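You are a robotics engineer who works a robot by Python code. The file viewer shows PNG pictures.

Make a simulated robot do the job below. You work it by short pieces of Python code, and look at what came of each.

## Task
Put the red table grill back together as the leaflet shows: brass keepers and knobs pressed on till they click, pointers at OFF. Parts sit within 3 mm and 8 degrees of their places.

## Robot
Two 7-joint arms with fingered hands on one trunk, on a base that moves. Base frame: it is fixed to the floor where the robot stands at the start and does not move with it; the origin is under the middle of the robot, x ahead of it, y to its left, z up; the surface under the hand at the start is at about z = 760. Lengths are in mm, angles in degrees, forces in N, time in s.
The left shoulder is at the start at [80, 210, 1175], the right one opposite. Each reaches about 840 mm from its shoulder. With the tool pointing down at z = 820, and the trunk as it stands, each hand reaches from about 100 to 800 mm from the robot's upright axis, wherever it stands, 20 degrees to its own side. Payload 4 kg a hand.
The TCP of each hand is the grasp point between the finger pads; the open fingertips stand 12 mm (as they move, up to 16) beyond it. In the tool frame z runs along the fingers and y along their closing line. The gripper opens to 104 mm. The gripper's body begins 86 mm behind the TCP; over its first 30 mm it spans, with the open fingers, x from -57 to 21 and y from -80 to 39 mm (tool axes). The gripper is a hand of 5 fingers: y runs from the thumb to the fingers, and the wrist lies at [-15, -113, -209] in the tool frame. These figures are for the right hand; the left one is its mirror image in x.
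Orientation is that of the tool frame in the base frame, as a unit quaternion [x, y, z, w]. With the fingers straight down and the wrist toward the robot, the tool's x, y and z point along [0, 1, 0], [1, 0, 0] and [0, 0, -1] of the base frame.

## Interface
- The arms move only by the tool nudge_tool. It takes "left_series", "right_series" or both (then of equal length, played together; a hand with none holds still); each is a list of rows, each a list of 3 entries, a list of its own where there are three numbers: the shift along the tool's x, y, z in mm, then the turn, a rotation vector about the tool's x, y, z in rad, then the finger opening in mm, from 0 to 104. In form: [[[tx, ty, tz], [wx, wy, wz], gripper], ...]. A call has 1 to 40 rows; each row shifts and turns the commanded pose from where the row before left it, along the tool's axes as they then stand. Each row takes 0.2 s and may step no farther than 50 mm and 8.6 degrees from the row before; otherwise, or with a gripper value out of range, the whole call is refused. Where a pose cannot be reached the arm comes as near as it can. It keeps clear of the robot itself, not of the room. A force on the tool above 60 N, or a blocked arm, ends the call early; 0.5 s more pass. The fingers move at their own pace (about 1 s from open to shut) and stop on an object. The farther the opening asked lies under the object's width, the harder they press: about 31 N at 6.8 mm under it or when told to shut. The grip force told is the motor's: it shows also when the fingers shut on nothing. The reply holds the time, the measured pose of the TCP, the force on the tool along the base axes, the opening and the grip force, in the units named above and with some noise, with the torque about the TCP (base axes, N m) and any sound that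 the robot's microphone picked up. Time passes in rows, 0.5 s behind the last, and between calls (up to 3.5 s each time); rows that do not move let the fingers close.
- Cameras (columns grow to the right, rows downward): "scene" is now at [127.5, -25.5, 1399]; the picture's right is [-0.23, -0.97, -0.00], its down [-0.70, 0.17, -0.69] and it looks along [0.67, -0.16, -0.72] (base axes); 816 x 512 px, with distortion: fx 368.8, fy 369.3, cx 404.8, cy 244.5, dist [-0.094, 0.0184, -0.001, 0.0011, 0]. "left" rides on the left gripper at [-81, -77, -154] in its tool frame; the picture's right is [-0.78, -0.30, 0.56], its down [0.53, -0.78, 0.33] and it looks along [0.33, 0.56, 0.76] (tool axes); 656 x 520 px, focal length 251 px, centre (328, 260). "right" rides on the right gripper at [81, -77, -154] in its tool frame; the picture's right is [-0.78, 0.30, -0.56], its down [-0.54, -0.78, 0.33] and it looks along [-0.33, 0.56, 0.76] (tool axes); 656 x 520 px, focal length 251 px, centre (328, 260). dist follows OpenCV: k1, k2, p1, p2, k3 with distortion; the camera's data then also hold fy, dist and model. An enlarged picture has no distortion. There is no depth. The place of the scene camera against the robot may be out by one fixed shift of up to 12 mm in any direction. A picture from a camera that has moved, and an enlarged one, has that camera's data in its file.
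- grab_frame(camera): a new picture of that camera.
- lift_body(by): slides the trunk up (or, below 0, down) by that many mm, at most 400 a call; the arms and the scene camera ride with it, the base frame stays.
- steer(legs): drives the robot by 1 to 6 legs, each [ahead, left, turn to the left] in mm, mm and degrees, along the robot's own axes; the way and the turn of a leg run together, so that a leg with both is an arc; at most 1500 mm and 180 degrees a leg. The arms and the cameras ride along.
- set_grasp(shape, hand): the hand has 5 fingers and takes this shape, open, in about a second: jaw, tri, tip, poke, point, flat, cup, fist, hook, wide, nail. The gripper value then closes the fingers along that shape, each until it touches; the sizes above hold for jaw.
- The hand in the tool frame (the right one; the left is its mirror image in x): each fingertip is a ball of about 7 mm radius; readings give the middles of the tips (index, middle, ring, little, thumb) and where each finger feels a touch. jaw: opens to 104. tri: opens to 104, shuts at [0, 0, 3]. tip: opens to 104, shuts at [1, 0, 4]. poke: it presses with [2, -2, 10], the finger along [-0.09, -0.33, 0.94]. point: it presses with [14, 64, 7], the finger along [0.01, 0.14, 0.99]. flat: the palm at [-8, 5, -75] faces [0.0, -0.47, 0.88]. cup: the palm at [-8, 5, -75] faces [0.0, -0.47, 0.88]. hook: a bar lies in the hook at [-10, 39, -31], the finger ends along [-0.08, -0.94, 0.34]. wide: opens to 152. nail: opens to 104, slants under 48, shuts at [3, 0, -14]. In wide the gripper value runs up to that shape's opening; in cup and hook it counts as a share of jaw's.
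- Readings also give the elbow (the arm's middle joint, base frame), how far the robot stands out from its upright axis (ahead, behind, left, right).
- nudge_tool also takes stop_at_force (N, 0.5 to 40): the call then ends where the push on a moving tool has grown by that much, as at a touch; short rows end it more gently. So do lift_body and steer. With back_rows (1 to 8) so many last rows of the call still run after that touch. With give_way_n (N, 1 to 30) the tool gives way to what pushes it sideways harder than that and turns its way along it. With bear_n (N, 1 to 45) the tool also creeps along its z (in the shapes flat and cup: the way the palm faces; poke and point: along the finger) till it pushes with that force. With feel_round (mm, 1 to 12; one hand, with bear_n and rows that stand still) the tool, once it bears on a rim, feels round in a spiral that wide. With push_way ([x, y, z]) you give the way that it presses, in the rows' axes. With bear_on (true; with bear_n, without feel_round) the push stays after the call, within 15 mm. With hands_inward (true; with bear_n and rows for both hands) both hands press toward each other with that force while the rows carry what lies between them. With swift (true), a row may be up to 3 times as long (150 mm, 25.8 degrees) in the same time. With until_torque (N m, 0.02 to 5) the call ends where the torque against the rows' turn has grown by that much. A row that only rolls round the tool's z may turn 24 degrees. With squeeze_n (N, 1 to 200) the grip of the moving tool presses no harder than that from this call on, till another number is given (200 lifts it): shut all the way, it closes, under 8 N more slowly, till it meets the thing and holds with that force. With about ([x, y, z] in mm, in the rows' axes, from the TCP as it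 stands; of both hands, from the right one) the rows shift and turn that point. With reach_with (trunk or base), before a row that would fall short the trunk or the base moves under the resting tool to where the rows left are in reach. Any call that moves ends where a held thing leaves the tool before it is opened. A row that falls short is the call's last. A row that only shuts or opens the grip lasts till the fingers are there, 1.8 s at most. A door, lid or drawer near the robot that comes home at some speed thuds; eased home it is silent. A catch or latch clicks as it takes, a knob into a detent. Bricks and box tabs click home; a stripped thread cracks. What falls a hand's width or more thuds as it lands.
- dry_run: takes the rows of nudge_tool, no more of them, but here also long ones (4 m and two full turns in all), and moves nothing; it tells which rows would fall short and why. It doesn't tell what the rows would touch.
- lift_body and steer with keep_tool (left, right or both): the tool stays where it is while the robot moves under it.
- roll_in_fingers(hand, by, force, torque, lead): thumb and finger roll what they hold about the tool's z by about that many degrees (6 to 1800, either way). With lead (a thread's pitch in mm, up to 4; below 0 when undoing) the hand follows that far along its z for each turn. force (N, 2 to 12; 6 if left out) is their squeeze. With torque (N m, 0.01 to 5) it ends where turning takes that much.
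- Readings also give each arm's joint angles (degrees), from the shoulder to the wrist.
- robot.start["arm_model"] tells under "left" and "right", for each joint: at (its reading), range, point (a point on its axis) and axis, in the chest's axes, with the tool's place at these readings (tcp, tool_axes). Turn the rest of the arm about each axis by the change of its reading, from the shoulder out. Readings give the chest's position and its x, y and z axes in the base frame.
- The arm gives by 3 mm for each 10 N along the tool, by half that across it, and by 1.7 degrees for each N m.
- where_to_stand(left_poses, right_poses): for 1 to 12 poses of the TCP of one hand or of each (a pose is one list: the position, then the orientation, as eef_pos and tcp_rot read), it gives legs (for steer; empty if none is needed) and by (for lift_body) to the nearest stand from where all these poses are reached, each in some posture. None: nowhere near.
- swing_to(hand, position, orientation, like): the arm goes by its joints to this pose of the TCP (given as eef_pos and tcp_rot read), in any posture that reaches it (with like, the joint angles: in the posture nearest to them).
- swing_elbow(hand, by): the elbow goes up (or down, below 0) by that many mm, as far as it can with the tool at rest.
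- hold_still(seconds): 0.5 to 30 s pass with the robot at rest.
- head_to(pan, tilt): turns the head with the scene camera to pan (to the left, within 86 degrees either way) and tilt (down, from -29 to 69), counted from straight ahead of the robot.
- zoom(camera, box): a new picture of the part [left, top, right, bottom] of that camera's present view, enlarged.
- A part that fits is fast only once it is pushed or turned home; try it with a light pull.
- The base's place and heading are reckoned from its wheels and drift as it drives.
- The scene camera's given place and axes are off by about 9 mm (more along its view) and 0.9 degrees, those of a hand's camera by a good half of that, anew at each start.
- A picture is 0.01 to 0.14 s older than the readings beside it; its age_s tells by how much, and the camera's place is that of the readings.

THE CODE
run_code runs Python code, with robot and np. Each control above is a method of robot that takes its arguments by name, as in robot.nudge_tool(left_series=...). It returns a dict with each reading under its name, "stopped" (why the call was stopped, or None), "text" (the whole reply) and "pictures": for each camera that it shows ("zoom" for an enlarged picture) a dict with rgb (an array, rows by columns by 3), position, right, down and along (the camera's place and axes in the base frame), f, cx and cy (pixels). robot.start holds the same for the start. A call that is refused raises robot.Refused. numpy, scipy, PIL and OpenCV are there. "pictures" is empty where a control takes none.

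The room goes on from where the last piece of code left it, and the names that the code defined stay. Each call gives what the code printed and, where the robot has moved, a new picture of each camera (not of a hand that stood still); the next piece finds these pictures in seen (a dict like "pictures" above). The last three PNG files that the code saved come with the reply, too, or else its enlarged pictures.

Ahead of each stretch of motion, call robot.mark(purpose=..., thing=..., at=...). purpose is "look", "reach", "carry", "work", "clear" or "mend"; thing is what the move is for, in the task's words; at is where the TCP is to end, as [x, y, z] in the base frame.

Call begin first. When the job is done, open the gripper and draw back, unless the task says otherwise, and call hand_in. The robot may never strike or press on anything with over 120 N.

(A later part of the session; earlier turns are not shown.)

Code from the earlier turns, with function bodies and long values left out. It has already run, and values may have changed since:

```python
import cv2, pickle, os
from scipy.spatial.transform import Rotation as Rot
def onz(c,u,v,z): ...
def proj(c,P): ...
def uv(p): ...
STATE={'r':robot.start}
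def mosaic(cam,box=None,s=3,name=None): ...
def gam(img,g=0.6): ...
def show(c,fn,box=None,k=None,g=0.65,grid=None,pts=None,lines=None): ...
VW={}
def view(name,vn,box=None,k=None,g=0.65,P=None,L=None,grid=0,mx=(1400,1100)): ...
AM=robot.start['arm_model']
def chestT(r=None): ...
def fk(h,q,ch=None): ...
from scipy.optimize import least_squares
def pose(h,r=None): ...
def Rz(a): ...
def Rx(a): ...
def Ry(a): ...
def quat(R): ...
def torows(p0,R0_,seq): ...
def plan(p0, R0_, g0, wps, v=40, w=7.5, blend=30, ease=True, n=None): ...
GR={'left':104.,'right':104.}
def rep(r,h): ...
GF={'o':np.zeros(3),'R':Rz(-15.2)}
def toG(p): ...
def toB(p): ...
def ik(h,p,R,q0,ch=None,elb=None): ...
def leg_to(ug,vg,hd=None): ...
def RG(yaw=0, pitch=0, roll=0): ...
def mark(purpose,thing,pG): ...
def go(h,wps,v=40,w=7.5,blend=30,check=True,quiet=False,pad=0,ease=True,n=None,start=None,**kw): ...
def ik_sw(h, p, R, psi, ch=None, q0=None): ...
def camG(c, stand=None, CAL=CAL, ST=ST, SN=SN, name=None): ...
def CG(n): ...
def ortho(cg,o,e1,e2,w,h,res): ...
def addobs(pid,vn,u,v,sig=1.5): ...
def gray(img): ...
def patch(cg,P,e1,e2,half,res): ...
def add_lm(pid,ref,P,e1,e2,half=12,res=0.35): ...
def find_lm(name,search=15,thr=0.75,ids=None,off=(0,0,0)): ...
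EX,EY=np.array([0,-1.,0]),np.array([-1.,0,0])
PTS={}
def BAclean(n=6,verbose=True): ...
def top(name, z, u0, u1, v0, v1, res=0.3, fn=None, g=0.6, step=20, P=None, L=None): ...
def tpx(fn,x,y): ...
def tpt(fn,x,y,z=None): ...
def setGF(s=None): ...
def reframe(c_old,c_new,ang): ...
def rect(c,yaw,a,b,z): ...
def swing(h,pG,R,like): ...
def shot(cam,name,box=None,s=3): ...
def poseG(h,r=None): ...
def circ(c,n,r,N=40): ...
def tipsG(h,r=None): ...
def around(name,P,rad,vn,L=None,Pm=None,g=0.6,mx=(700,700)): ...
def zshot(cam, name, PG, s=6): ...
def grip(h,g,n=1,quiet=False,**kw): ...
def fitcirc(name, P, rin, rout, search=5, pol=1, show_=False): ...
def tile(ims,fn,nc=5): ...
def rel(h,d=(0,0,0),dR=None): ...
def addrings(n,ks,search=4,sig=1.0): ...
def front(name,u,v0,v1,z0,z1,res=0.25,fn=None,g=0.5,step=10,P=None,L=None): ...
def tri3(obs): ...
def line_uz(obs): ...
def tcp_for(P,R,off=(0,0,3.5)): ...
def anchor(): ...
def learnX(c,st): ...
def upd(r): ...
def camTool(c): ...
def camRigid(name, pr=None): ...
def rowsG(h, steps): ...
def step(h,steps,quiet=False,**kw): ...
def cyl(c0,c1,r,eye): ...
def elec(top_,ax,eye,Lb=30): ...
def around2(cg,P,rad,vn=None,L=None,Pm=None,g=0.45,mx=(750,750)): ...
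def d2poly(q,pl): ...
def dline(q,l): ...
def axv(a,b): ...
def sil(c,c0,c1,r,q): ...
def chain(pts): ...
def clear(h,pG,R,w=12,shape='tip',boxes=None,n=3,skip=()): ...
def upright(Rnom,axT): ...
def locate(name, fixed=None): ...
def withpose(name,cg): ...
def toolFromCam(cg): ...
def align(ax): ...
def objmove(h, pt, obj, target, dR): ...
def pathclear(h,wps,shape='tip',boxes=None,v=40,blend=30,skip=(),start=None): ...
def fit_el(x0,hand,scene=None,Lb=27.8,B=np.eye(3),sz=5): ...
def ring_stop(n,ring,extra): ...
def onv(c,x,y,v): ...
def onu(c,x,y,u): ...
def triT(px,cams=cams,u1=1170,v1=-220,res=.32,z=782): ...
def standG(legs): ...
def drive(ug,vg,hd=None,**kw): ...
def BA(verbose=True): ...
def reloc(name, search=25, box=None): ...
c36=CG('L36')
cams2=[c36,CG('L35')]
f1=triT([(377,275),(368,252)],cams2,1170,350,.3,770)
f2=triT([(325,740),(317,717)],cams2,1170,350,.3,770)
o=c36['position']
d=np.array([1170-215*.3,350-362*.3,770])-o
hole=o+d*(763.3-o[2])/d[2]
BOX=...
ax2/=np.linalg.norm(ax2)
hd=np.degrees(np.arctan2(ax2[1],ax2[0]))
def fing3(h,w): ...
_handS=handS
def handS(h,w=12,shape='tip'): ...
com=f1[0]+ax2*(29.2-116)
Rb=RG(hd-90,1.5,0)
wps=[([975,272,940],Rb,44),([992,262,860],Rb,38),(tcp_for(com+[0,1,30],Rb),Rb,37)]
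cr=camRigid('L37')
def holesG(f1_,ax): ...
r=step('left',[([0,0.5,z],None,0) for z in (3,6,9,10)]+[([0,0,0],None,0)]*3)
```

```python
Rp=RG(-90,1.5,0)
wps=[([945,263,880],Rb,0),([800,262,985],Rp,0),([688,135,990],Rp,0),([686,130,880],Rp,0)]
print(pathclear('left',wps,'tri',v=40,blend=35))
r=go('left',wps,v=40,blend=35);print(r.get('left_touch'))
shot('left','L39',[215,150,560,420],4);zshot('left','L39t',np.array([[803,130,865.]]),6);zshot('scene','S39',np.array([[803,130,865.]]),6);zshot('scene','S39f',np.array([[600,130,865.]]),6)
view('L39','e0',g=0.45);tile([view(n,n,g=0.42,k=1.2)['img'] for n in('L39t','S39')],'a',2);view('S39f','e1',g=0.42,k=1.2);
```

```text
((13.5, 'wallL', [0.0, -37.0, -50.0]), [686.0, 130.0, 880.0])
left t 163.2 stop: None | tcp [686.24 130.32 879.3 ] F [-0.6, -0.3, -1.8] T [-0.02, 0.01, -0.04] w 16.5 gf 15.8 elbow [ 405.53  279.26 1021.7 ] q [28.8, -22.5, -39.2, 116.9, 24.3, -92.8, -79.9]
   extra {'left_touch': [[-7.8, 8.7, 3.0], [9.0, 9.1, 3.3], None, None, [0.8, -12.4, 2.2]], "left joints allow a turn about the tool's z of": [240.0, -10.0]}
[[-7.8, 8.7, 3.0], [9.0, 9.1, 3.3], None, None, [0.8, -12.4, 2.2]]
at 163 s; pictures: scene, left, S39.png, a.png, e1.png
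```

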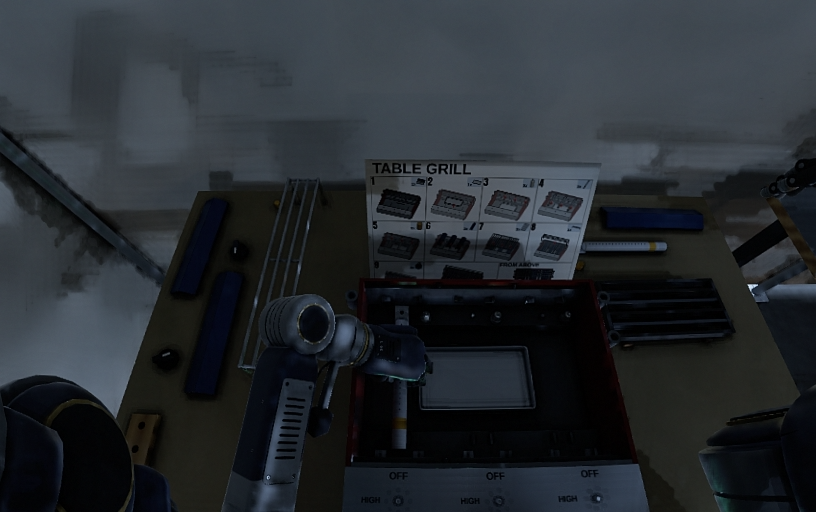

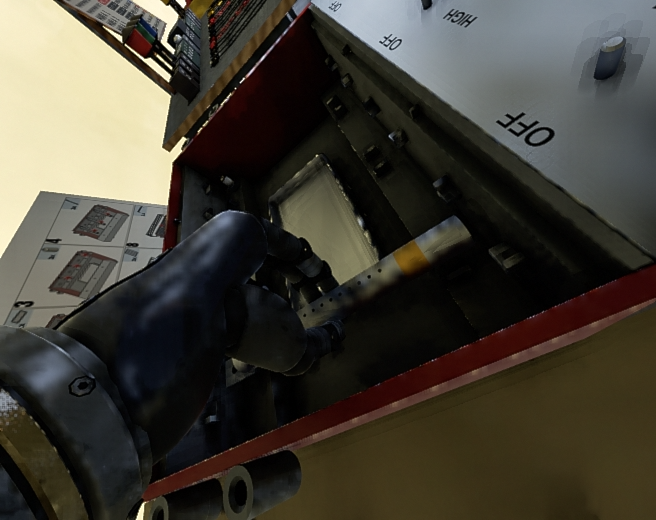

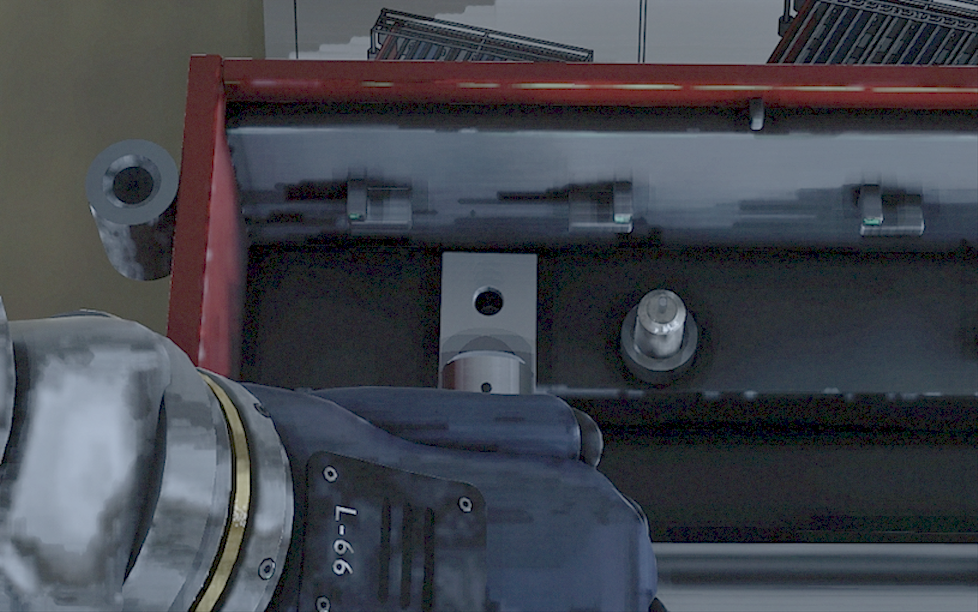

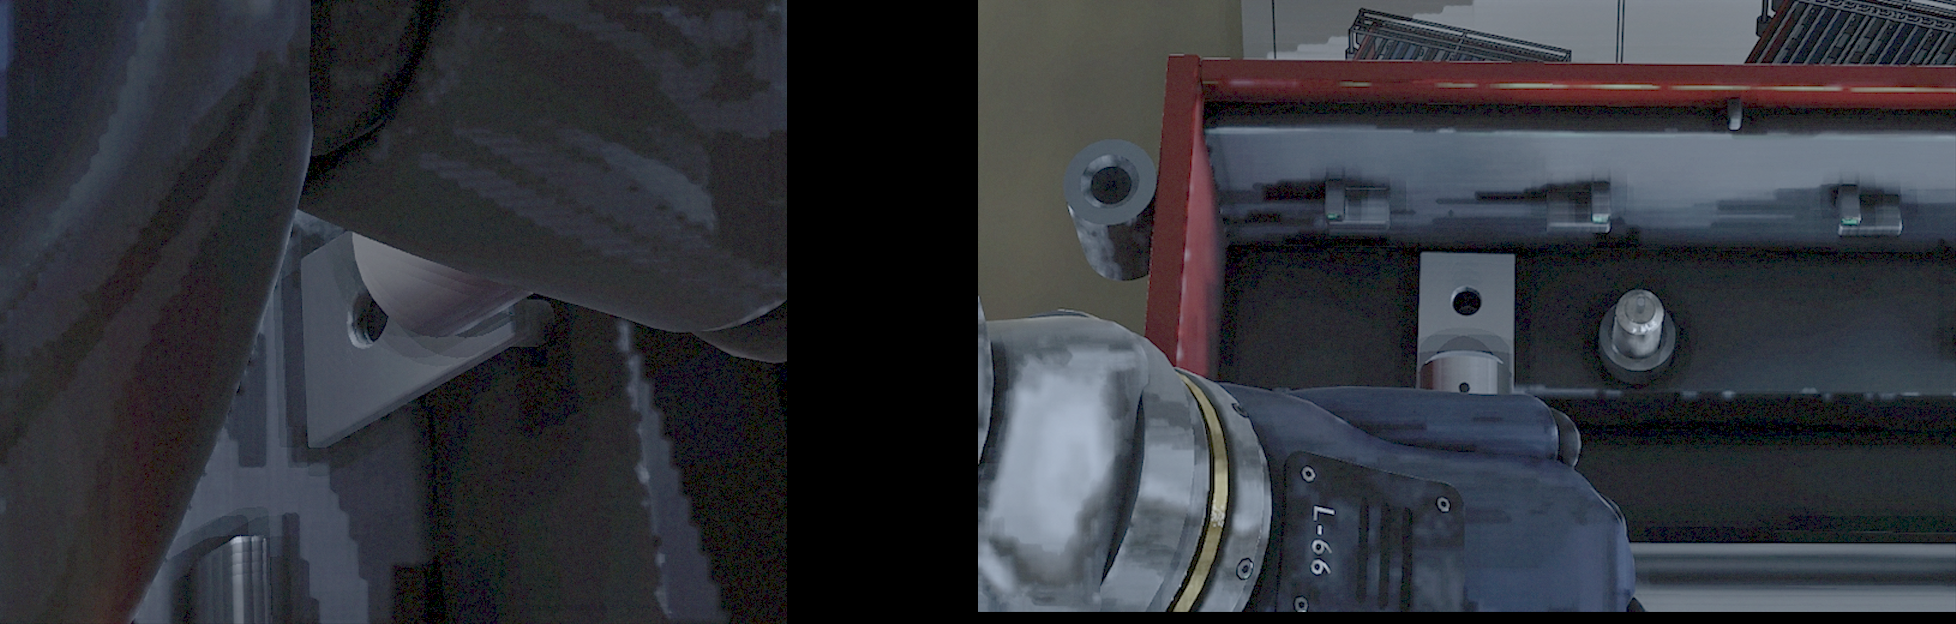

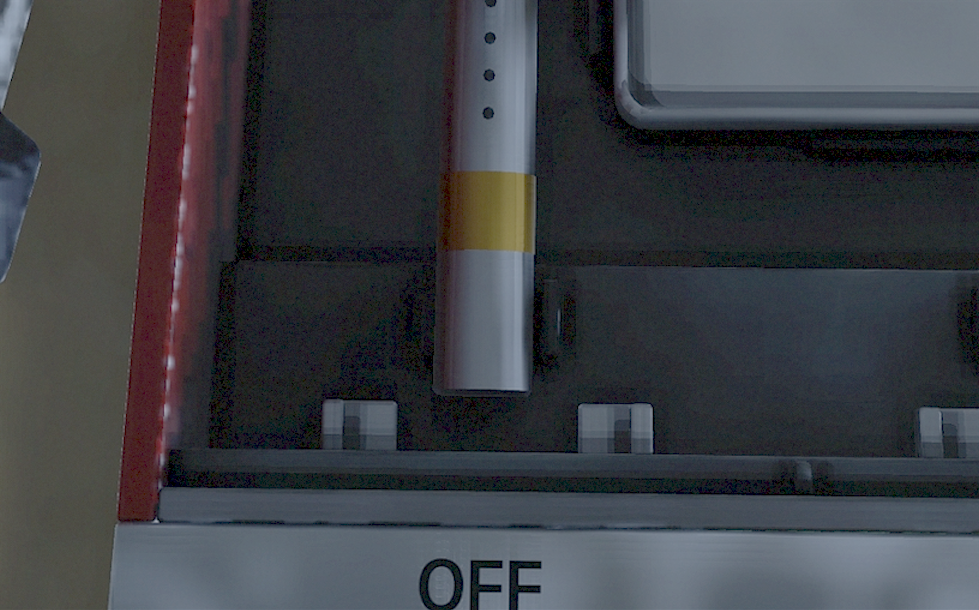

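```python
def fitcircC(cg,P,rin,rout,search=3,pol=1):
    res=0.08;img,H,n=patch(cg,P,EX,EY,rout+search+2.5,res);g=cv2.GaussianBlur(gray(img),(0,0),1.5)
    m=int((rout+1.2)/res);yy,xx=np.mgrid[-m:m+1,-m:m+1];rr=np.hypot(xx,yy)*res
    def band(a,b):
        k=((rr>=a)&(rr<b)).astype(np.float32);return k/max(k.sum(),1)
    K=band(max(rout-0.9,0),rout)-band(rout,rout+0.9)
    sc=cv2.matchTemplate(g,pol*K.astype(np.float32),cv2.TM_CCORR);_,s,_,(x,y)=cv2.minMaxLoc(sc);w=H@np.array([x+m,y+m,1.]);return w[:2]/w[2],s
def fit_pose(obs,p0,R0_,sig=(5,5,5,5,5,5),camsig={},verbose=True):
    # obs: (camera, model point, pixel, sigma_mm, group); a group shares a small unknown camera shift
    gs=list(camsig)
    def f(x):
        R=Rot.from_rotvec(np.radians(x[3:6])).as_matrix()@R0_;e=[]
        for c,m_,q,sg,g in obs:
            sh=x[6+3*gs.index(g):9+3*gs.index(g)] if g in gs else 0
            P=p0+x[:3]+np.atleast_2d(np.array(m_,float))@R.T+sh;k=((P.mean(0)-c['position'])@c['along'])/c['f']/sg
            pr=proj(c,P)
            e+=list((pr[0]-q)*k) if len(P)==1 else [dline(np.array(q,float),pr)*k]
        return np.concatenate([e,x[:6]/np.array(sig)]+[x[6+3*i:9+3*i]/camsig[g] for i,g in enumerate(gs)])
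    s=least_squares(f,np.zeros(6+3*len(gs)),loss='soft_l1');R=Rot.from_rotvec(np.radians(s.x[3:6])).as_matrix()@R0_
    sd=np.sqrt(np.diag(np.linalg.inv(s.jac.T@s.jac)))
    if verbose: print('pose',(p0+s.x[:3]).round(2),'ypr',Rot.from_matrix(R).as_euler('ZYX',degrees=True).round(2),'sd',sd[:6].round(2),'camshift',s.x[6:].round(2),'maxres',np.abs(s.fun).max().round(1))
    return p0+s.x[:3],R
FH=np.array([[-28.6-8.0*k,0,18] for k in range(18)])
def GV(vn): return camG(VW[vn])
p,R=poseG('left');p0=p+[116.5,1,-8.5];R0_=np.eye(3)
a_,b_=GV('S39'),GV('e1');t_=camRigid('L39t');t_=withpose('L39t',t_);tv=dict(VW['L39t']);tv.update({k:t_[k] for k in('position','right','down','along')})
obs=[(a_,[0,0,0],(488.5,301),.2,'s'),(a_,[12.3,12,0],(442,252),.3,'s'),(a_,[12.3,-12,0],(537,254),.3,'s'),(a_,FH[0],(486,388),.2,'s'),
 (b_,FH[17],(488,113),.2,'s'),(b_,FH[16],(489,76),.2,'s'),(b_,FH[15],(489.5,38),.2,'s'),(tv,[12.3,12,0],(308,447),.3,'h'),(tv,[12.3,-12,0],(302,258),.4,'h')]
pb,Rb_=fit_pose(obs,p0,R0_,camsig={'s':.3,'h':1.0})
cr=camRigid('L39');ims=[]
for k in range(9,18):
    q,s=fitcircC(cr,pb+Rb_@FH[k],0,1.3,3,-1);print(k,round(s),(onz(cr,*q,(pb+Rb_@FH[k])[2])-(pb+Rb_@FH[k])).round(1),end=' ')
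    if s>8: obs.append((cr,FH[k],q,.2,'h'))
print();pb,Rb_=fit_pose(obs,pb,Rb_,camsig={'s':.3,'h':1.0})
print('front end centre',pb+Rb_@[-207,0,7],'peg',PTS['pegL'],'cradle',PTS['crL1'],PTS['crL2'])
cs=CG('S39');top(cs,851,780,830,60,160,0.1,'t1',g=0.42,step=10,P=[[799.9,86.1,851]],L=[circ([799.9,86.1,850.7],[0,0,1],9.8),circ([809,213.8,925],[0,0,1],10.5)]);
```

```text
pose [801.53 130.43 870.34] ypr [-0.37 -1.8   0.8 ] sd [0.65 0.33 1.28 0.76 0.65 0.08] camshift [ 0.01 -0.06  0.05 -0.16  0.7  -0.63] maxres 1.3
9 42 [ 0.6 -0.6  0. ] 10 46 [ 0.5 -0.6  0. ] 11 40 [ 0.3 -0.7  0. ] 12 34 [ 0.2 -0.7  0. ] 13 35 [ 0.  -0.8  0. ] 14 33 [-0.2 -0.9  0. ] 15 36 [-0.4 -1.   0. ] 16 48 [-0.6 -1.   0. ] 17 60 [-0.8 -1.   0. ] 
pose [800.47 130.42 872.33] ypr [-0.36 -0.68  0.86] sd [0.38 0.34 0.8  0.76 0.17 0.08] camshift [ 0.06 -0.07  0.07 -0.93  1.3  -0.82] maxres 1.5
front end centre [593.41 131.62 876.89] peg [803.07 129.97 853.42] cradle [596.79 144.26 847.8 ] [596.73 116.33 848.92]
at 163 s; pictures: t1.png
```

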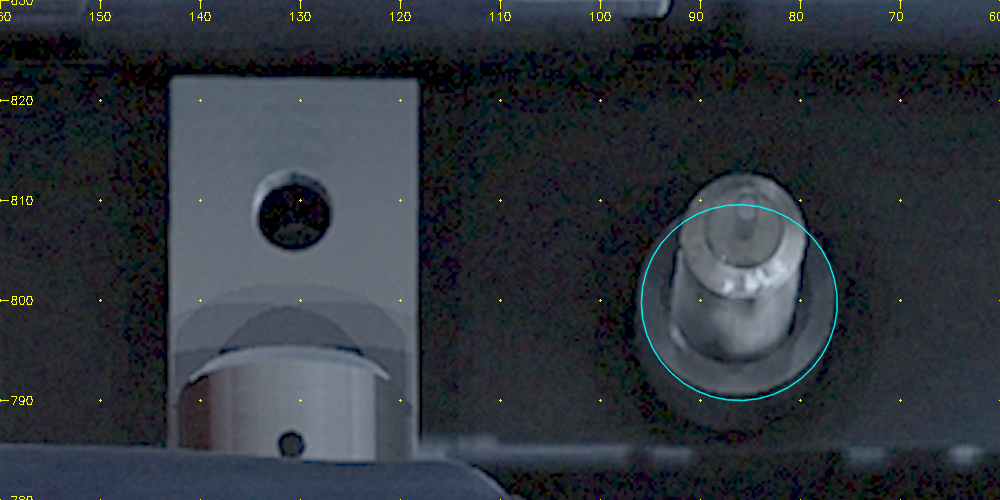

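```python
import inspect
print(poseG('left'),GR)
```

```text
(array([686.24, 130.32, 879.3 ]), array([[ 1.  , -0.  ,  0.  ],
       [-0.  , -1.  , -0.03],
       [ 0.  ,  0.03, -1.  ]])) {'left': 0.0, 'right': 104.0}
at 163 s; pictures: none, as the robot has not moved
```

```python
c=shot('scene','S40',None,2)
v=view(CG('S40'),'a',g=0.55)
v=view(CG('L39t'),'b',g=0.5)
v=view(CG('L39'),'c',g=0.5)
```

```text
at 163 s; pictures: a.png, b.png, c.png
```

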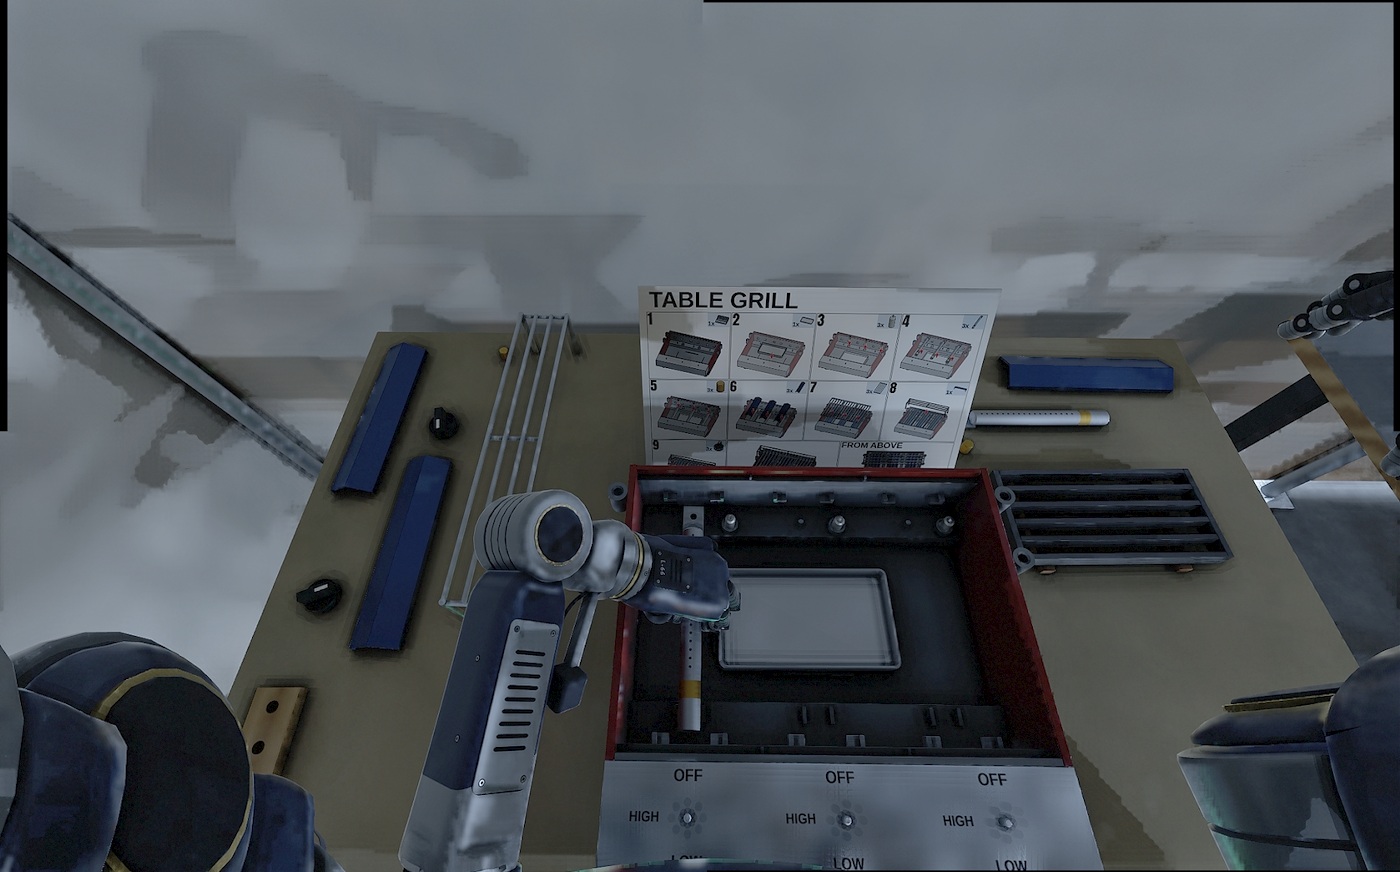

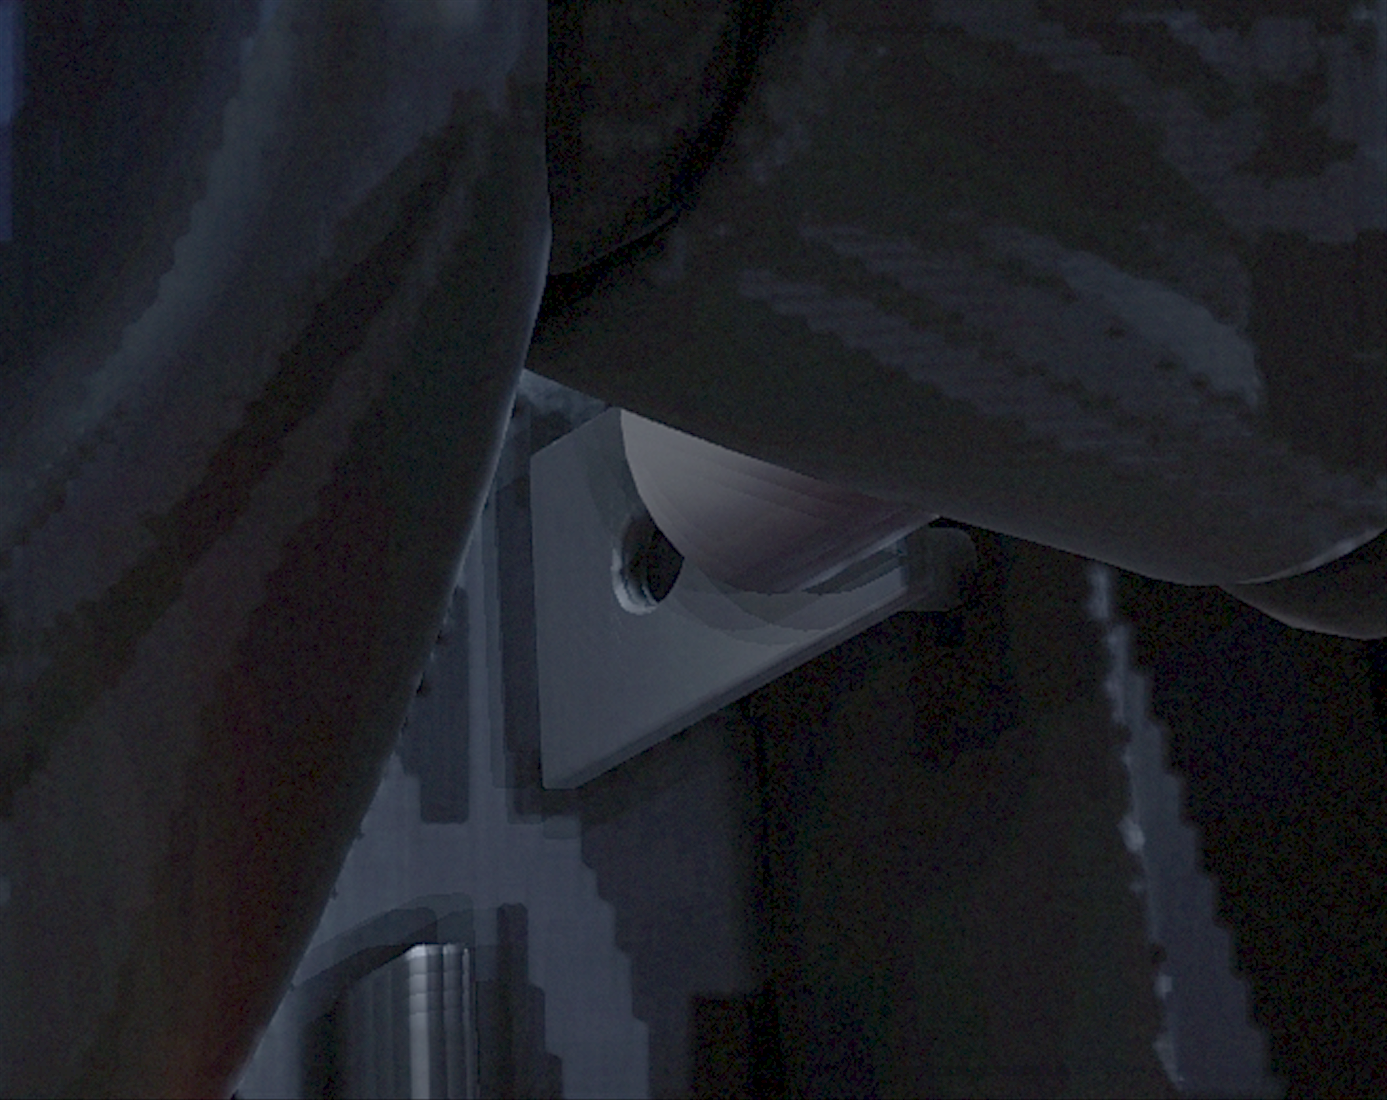

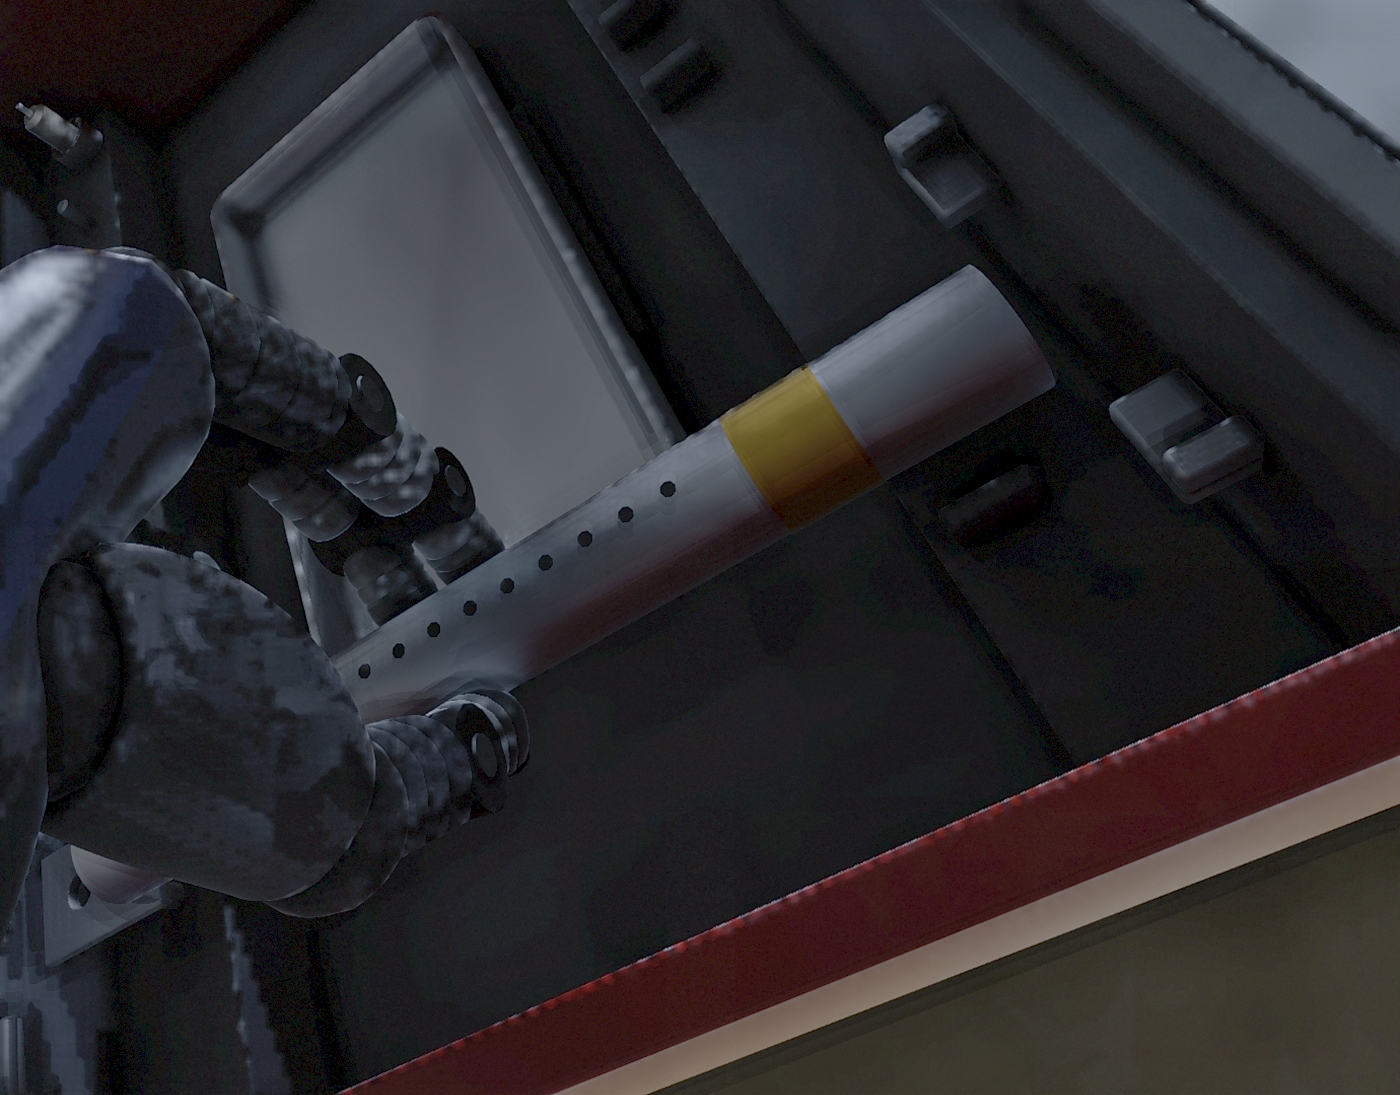

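```python
Rbur=Rot.from_euler('ZYX',[-0.36,-0.68,0.86],degrees=True).as_matrix()
pt=poseG('left')[0]
dR=Rbur.T
p1,R1=objmove('left',pt,pb,[803.2,130.0,860.0],dR)
print(p1-pt)
mark('carry','burner',p1-[0,0,15])
d=p1-pt
half=Rot.from_rotvec(Rot.from_matrix(dR).as_rotvec()/2).as_matrix()
r=step('left',[(d*[0.6,0.6,0.45],half,0),(d*[0.4,0.4,0.4],half,0),(d*[0,0,0.15],None,0)])
c=zshot('scene','S41',np.array([[780,105,845],[825,155,870]]),6)
cg=CG('S41')
v=around2(cg,[803.2,130,858],25,'a',L=[circ([803.2,130,860],3.5),circ([803.2,130,853.5],3.0)])
c=zshot('left','L41t',np.array([[785,115,840],[820,145,865]]),6)
cg=CG('L41t')
v=around2(cg,[803.2,130,855],25,'b',L=[circ([803.2,130,860],3.5),circ([803.2,130,853.5],3.0)])
```

```text
[  2.82  -1.01 -10.97]
left t 164.2 stop: None | tcp [689.1  129.59 867.6 ] F [0.9, -0.8, -0.4] T [0.02, -0.03, 0.01] w 16.5 gf 16.1 elbow [ 409.94  277.67 1020.4 ] q [29.2, -22.3, -38.5, 114.4, 25.6, -91.4, -80.8]
   extra {'left_touch': [[-7.3, 9.2, 3.2], [8.7, 9.2, 2.8], None, None, [1.3, -12.4, 1.6]], "left joints allow a turn about the tool's z of": [240.0, -10.0]}
Traceback (most recent call last):
  File "code89", line 12, in <module>
    v=around2(cg,[803.2,130,858],25,'a',L=[circ([803.2,130,860],3.5),circ([803.2,130,853.5],3.0)])
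                                           ~~~~^^^^^^^^^^^^^^^^^^^^^
TypeError: circ() missing 1 required positional argument: 'r'
at 164 s; pictures: scene, left, 498_zoom.png
```

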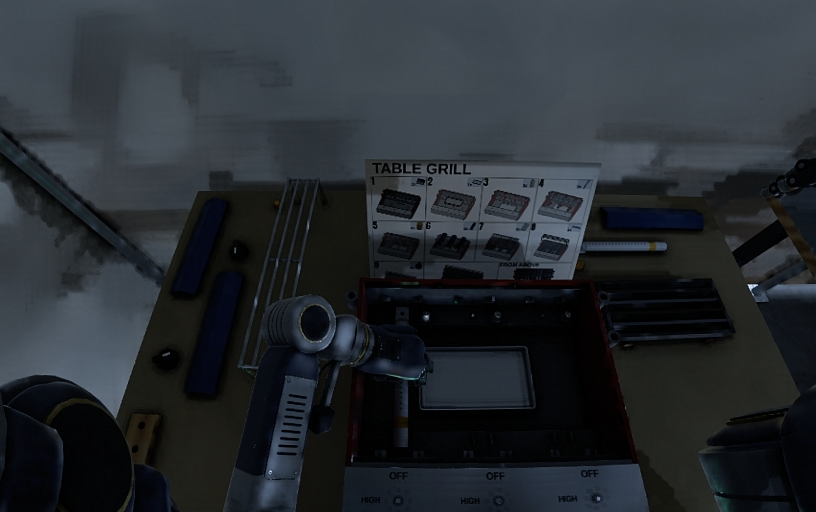

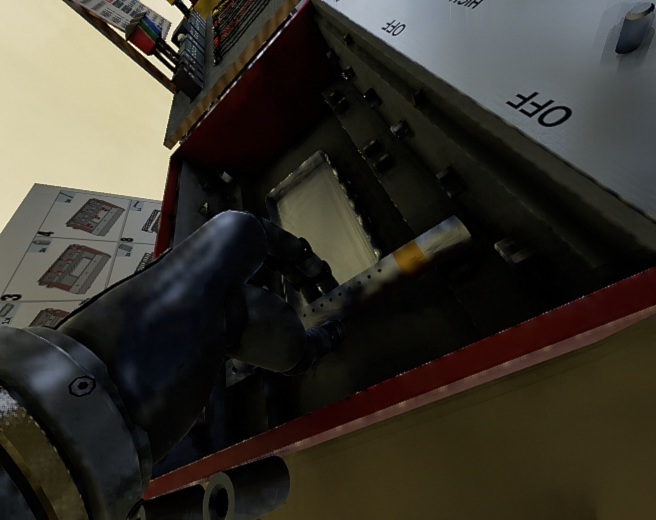

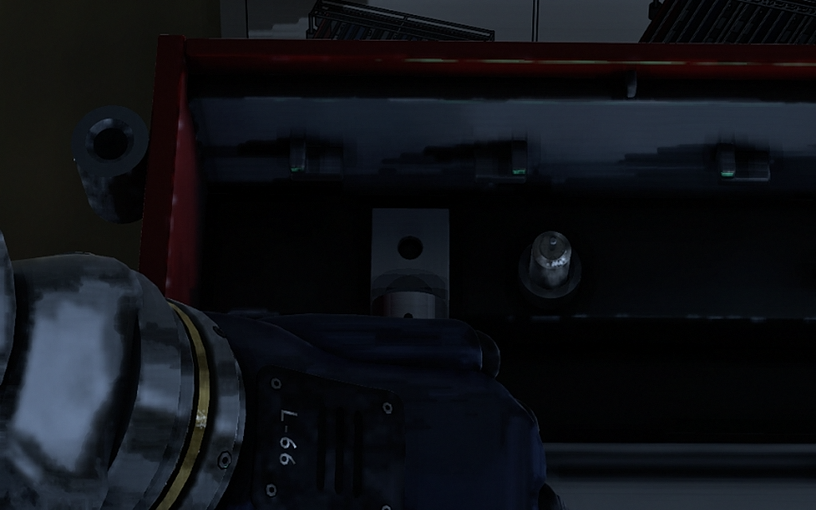

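```python
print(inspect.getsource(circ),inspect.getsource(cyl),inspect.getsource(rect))
def C3(P,r,n=32):
    a=np.linspace(0,2*np.pi,n+1);return np.array(P,float)+np.c_[r*np.cos(a),r*np.sin(a),0*a]
cg=CG('S41')
v=around2(cg,[803.2,130,858],22,'a',L=[C3([803.2,130,860],3.5),C3([803.2,130,853.5],3.0)])
c=zshot('left','L41t',np.array([[785,115,840],[820,145,865]]),6)
cg=CG('L41t')
v=around2(cg,[803.2,130,855],22,'b',L=[C3([803.2,130,860],3.5),C3([803.2,130,853.5],3.0)],g=0.4)
```

```text
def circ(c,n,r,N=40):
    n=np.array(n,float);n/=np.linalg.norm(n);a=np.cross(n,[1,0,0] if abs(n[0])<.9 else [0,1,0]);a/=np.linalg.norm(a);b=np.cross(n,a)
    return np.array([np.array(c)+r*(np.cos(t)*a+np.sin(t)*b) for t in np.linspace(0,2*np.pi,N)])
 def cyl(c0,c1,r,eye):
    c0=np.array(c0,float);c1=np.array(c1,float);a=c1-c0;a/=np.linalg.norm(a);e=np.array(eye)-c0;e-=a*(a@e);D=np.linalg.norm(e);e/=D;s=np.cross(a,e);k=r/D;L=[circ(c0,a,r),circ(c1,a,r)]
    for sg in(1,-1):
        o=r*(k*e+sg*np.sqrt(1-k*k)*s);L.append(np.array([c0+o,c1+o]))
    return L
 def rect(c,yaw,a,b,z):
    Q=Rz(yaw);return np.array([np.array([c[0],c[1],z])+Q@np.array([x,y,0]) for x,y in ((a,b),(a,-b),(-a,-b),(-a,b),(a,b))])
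at 164 s; pictures: a.png, b.png
```

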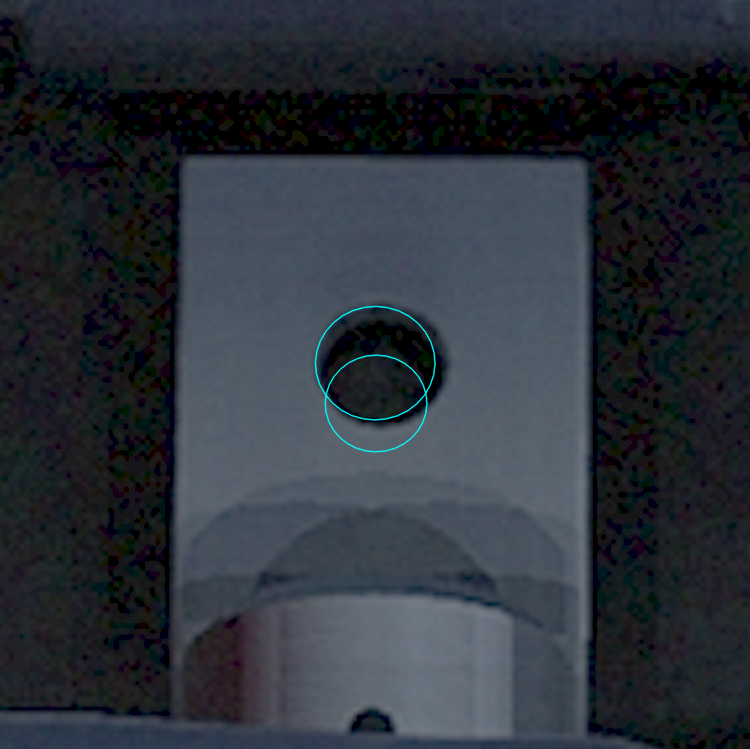

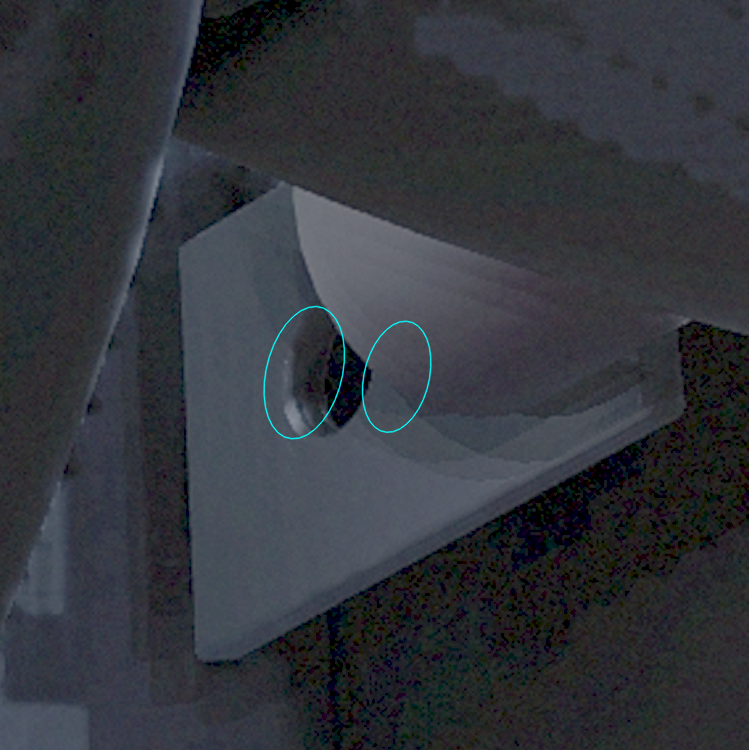

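```python
z0=poseG('left')[0][2]
r=step('left',[((0,0.3,-3),None,0)]+[((0,0,-3),None,0)]*3+[((0,0,-2),None,0)]*2+[((0,0,-1),None,0)]*1,stop_at_force=3)
print('went',poseG('left')[0][2]-z0, r.get('heard'))
c=zshot('scene','S42',np.array([[780,105,845],[825,155,870]]),6)
cg=CG('S42')
v=around2(cg,[803.2,130,850],22,'a',L=[C3([803.2,130,844.5],3.5),C3([803.2,130,853.5],3.0)])
c=shot('left','L42',[200,150,560,420],3)
v=view(CG('L42'),'b',g=0.45)
```

```text
left t 165.8 stop: None | tcp [690.02 130.02 852.7 ] F [0.4, -0.3, 1.3] T [0.02, 0.0, -0.01] w 16.5 gf 15.9 elbow [ 407.93  278.72 1021.4 ] q [28.9, -22.9, -37.0, 111.8, 25.8, -89.0, -83.3]
   extra {'left_touch': [[-7.8, 8.8, 1.8], [9.0, 8.9, 2.2], None, None, [0.9, -12.5, 2.5]], "left joints allow a turn about the tool's z of": [240.0, 0.0]}
went -14.899999999999977 None
at 166 s; pictures: scene, left, a.png, b.png
```

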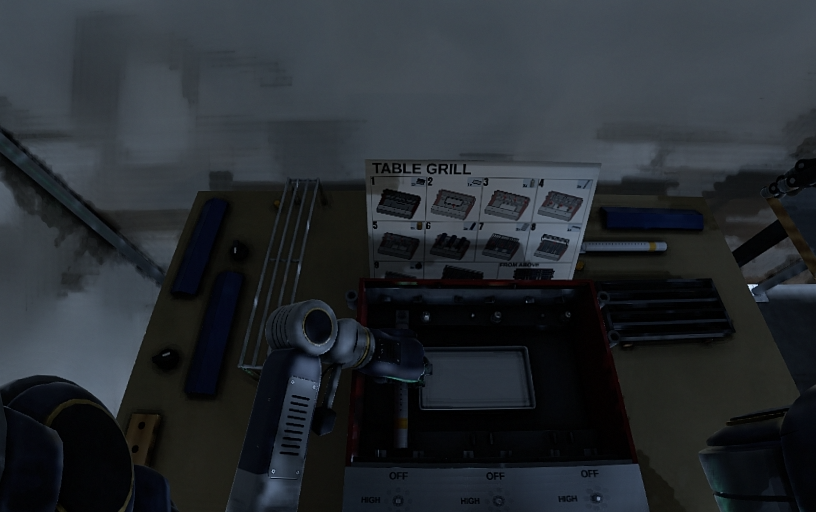

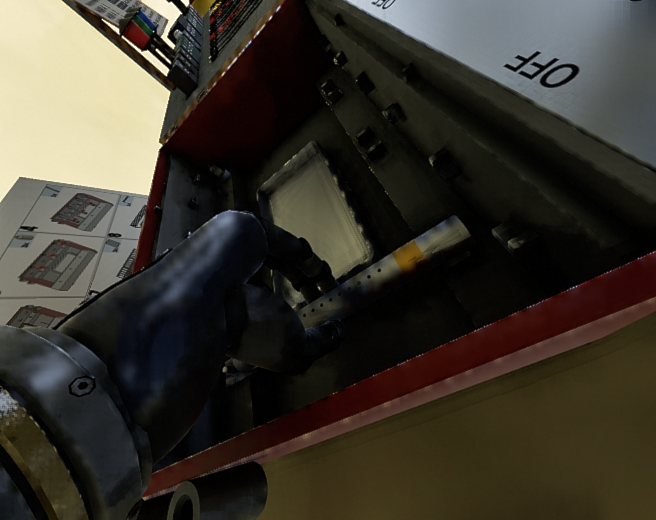

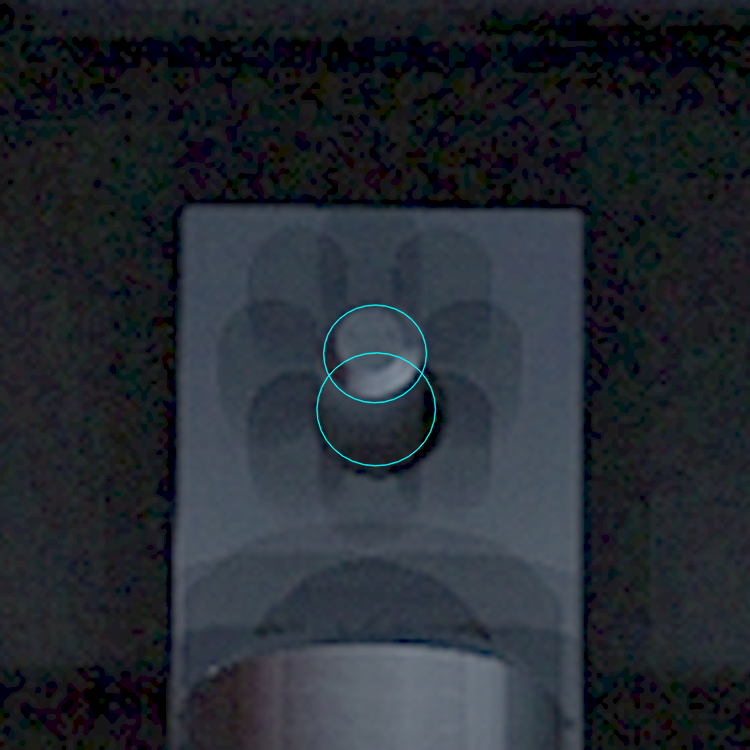

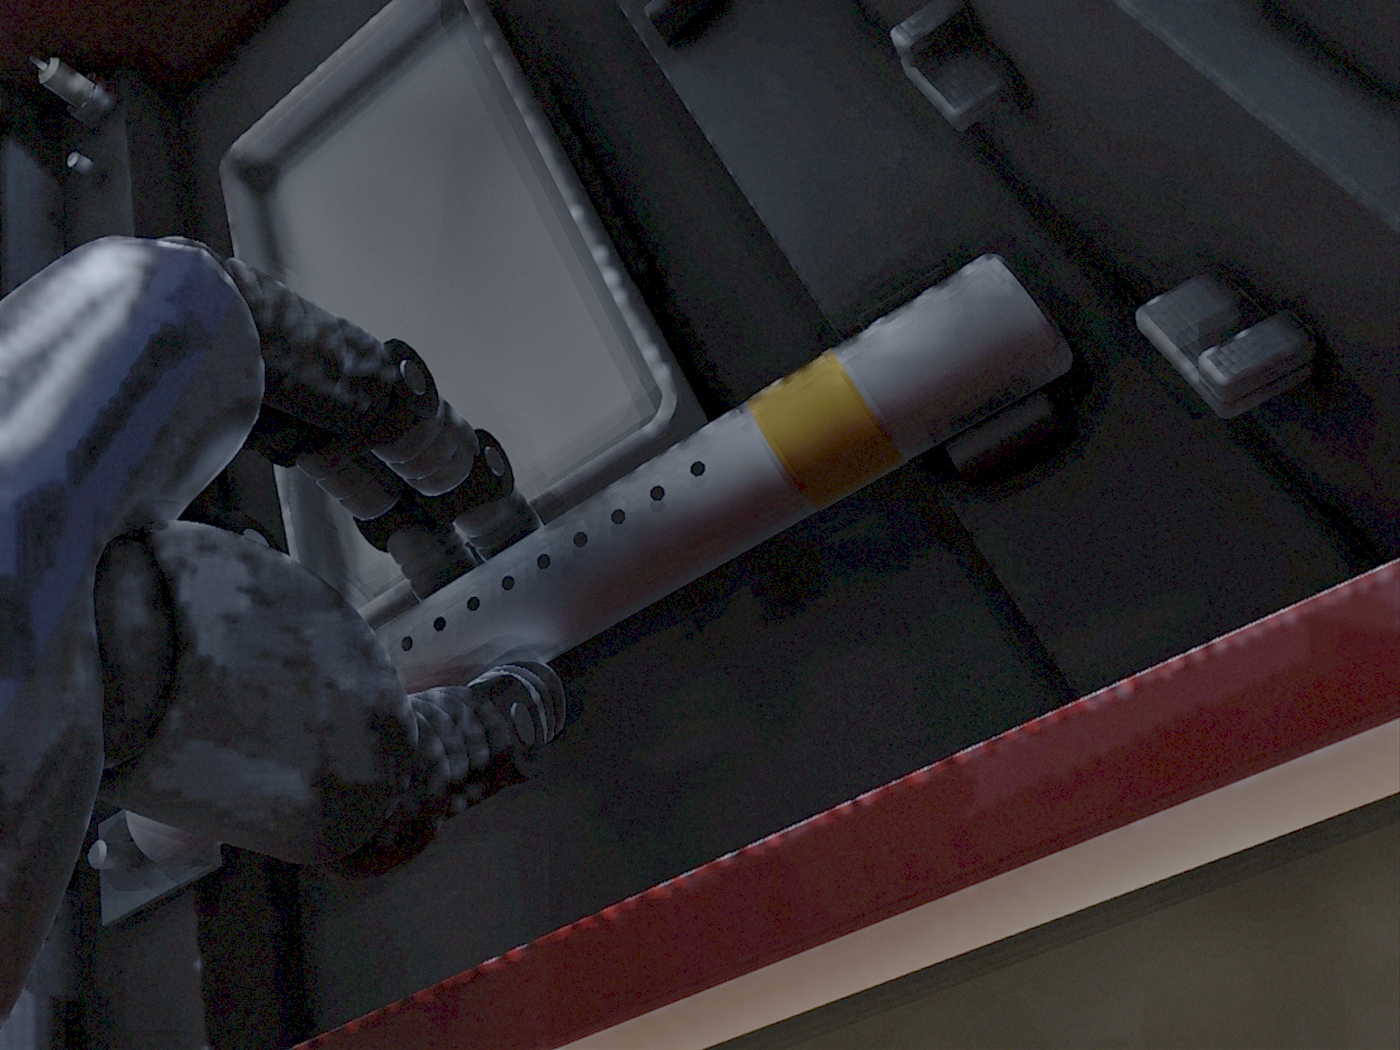

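```python
print(AM['right']['range'],AM['right']['point'])
print(chestT(), toG(chestT()[0]))
print(toG(fk('right',STATE['r']['right_joint angles'])[2][1]))
```

```text
[[-107.0, 107.0], [-66.0, 124.0], [-147.0, 147.0], [2.0, 147.0], [-164.0, 164.0], [-115.0, 115.0], [-172.0, 172.0]] [[77.6, -207.5, 70.7], [77.8, -207.6, 0.7], [85.8, -281.0, -50.8], [94.4, -443.2, -185.4], [132.6, -439.0, -95.1], [224.8, -469.1, 84.3], [267.1, -469.3, 28.5]]
(array([ 453.9,  -97.2, 1291.8]), array([[ 0.97,  0.24,  0.  ],
       [-0.24,  0.97, -0.  ],
       [-0.  ,  0.  ,  1.  ]])) [ 447.06  118.32 1291.8 ]
[ 523.8   -89.67 1292.15]
at 166 s; pictures: none, as the robot has not moved
```

```python
def chV(st):
    u,v,hd,z=st;return toB([u,v,z]),GF['R']@Rz(hd)
def boxd(P,rad,boxes=None,skip=()):
    best=(1e9,None)
    for k,(a,b) in (boxes or BOX).items():
        if any(k.startswith(s) for s in skip): continue
        q=np.maximum(np.array(a,float)-P,P-np.array(b,float));d=(np.linalg.norm(np.maximum(q,0),axis=1)+np.minimum(q.max(1),0)-rad).min()
        if d<best[0]: best=(round(float(d),1),k)
    return best
def armclear(h,q,ch=None,skip=()):
    _,_,pts=fk(h,q,ch);S,E,W=toG(pts[1]),toG(pts[3]),toG(pts[5])
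    t=np.linspace(0,1,14)[:,None]
    return min(boxd(S+(E-S)*t,58,skip=skip),boxd(E+(W-E)*t,np.linspace(58,48,14),skip=skip))
def evalp(h,st,pG,R,psis=(0,20,40,60,80),show_=True):
    ch=chV(st) if st is not None else chestT();lo,hi=np.array(AM[h]['range']).T;out=[]
    for psi in psis:
        s=ik_sw(h,toB(pG),R,psi,ch)
        if s is None: 
            if show_: print('   too far');
            return []
        q,e,E=s;pp,RR,pts=fk(h,q,ch);err=np.linalg.norm(pp-toB(pG))+3*np.degrees(Rot.from_matrix(RR@R.T).magnitude())
        m=np.minimum(q-lo,hi-q);ac=armclear(h,q,ch);out.append((psi,q,err,m.min(),ac,toG(pts[3])))
        if show_: print('   psi',psi,'q',q.round(0),'err %.1f'%err,'margin %.0f(j%d)'%(m.min(),m.argmin()+1),'arm',ac,'E',toG(pts[3]).round(0))
    return out
cur=(447,120,0,1292)
print('B1 pick');evalp('right',cur,[1003.5,-387,774],RG(0,0,0))
for sl in(-130,0):
    print('place',sl);evalp('right',cur,[687,sl,853],RG(-90,0,0))
```

```text
B1 pick
   psi 0 q [ 41.  43.   0.  28.  33. -46. -58.] err 0.1 margin 26(j4) arm (66.1, 'sock738_-1') E [ 670. -213. 1061.]
   psi 20 q [ 47.  44. -24.  28.  49. -43. -53.] err 0.1 margin 26(j4) arm (76.8, 'sock738_-1') E [ 652. -238. 1066.]
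   psi 40 q [ 53.  47. -47.  28.  65. -39. -49.] err 0.1 margin 26(j4) arm (94.5, 'sock738_-1') E [ 640. -265. 1079.]
   psi 60 q [ 56.  51. -69.  28.  83. -35. -47.] err 0.1 margin 26(j4) arm (114.4, 'sock738_-1') E [ 637. -289. 1099.]
   psi 80 q [ 57.  56. -89.  28. 103. -30. -48.] err 0.1 margin 26(j4) arm (128.8, 'sock808_-1') E [ 642. -307. 1125.]
place -130
   psi 0 q [ -25.  -23.   -1.  116.  -35. -108.  109.] err 0.0 margin 7(j6) arm (49.5, 'stem-130') E [ 403. -146. 1024.]
   psi 20 q [ -64.  -27.   25.  116.  -19. -115.  125.] err 1.3 margin 0(j6) arm (52.5, 'front') E [ 451. -220. 1033.]
   psi 40 q [ -92.  -38.   37.  117.    2. -115.  145.] err 9.6 margin 0(j6) arm (84.0, 'front') E [ 519. -286. 1066.]
   psi 60 q [-107.  -45.   42.  117.   15. -115.  158.] err 4.1 margin 0(j1) arm (100.7, 'wallR') E [ 578. -305. 1092.]
   psi 80 q [  44.   64. -141.  117.   42. -102. -172.] err 7.2 margin 0(j7) arm (119.1, 'front') E [ 714. -289. 1174.]
place 0
   psi 0 q [  22.  -17.  -62.  104.  -47. -115.  118.] err 10.3 margin 0(j6) arm (33.3, 'stem0') E [ 430.  -69. 1008.]
   psi 20 q [  13.  -15.  -55.  105.  -43. -115.  120.] err 18.6 margin 0(j6) arm (29.8, 'front') E [ 436.  -85. 1006.]
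   psi 40 q [  22.   47. -118.  105.   46. -115. -171.] err 11.4 margin 0(j6) arm (112.2, 'wallR') E [ 729. -188. 1096.]
   psi 60 q [  19.   49. -118.  104.   50. -115. -168.] err 3.0 margin 0(j6) arm (111.7, 'wallL') E [ 740. -179. 1104.]
   psi 80 q [  11.   59. -122.  104.   61. -107. -162.] err 0.0 margin 8(j6) arm (110.8, 'wallL') E [ 778. -155. 1146.]
at 166 s; pictures: none, as the robot has not moved
```

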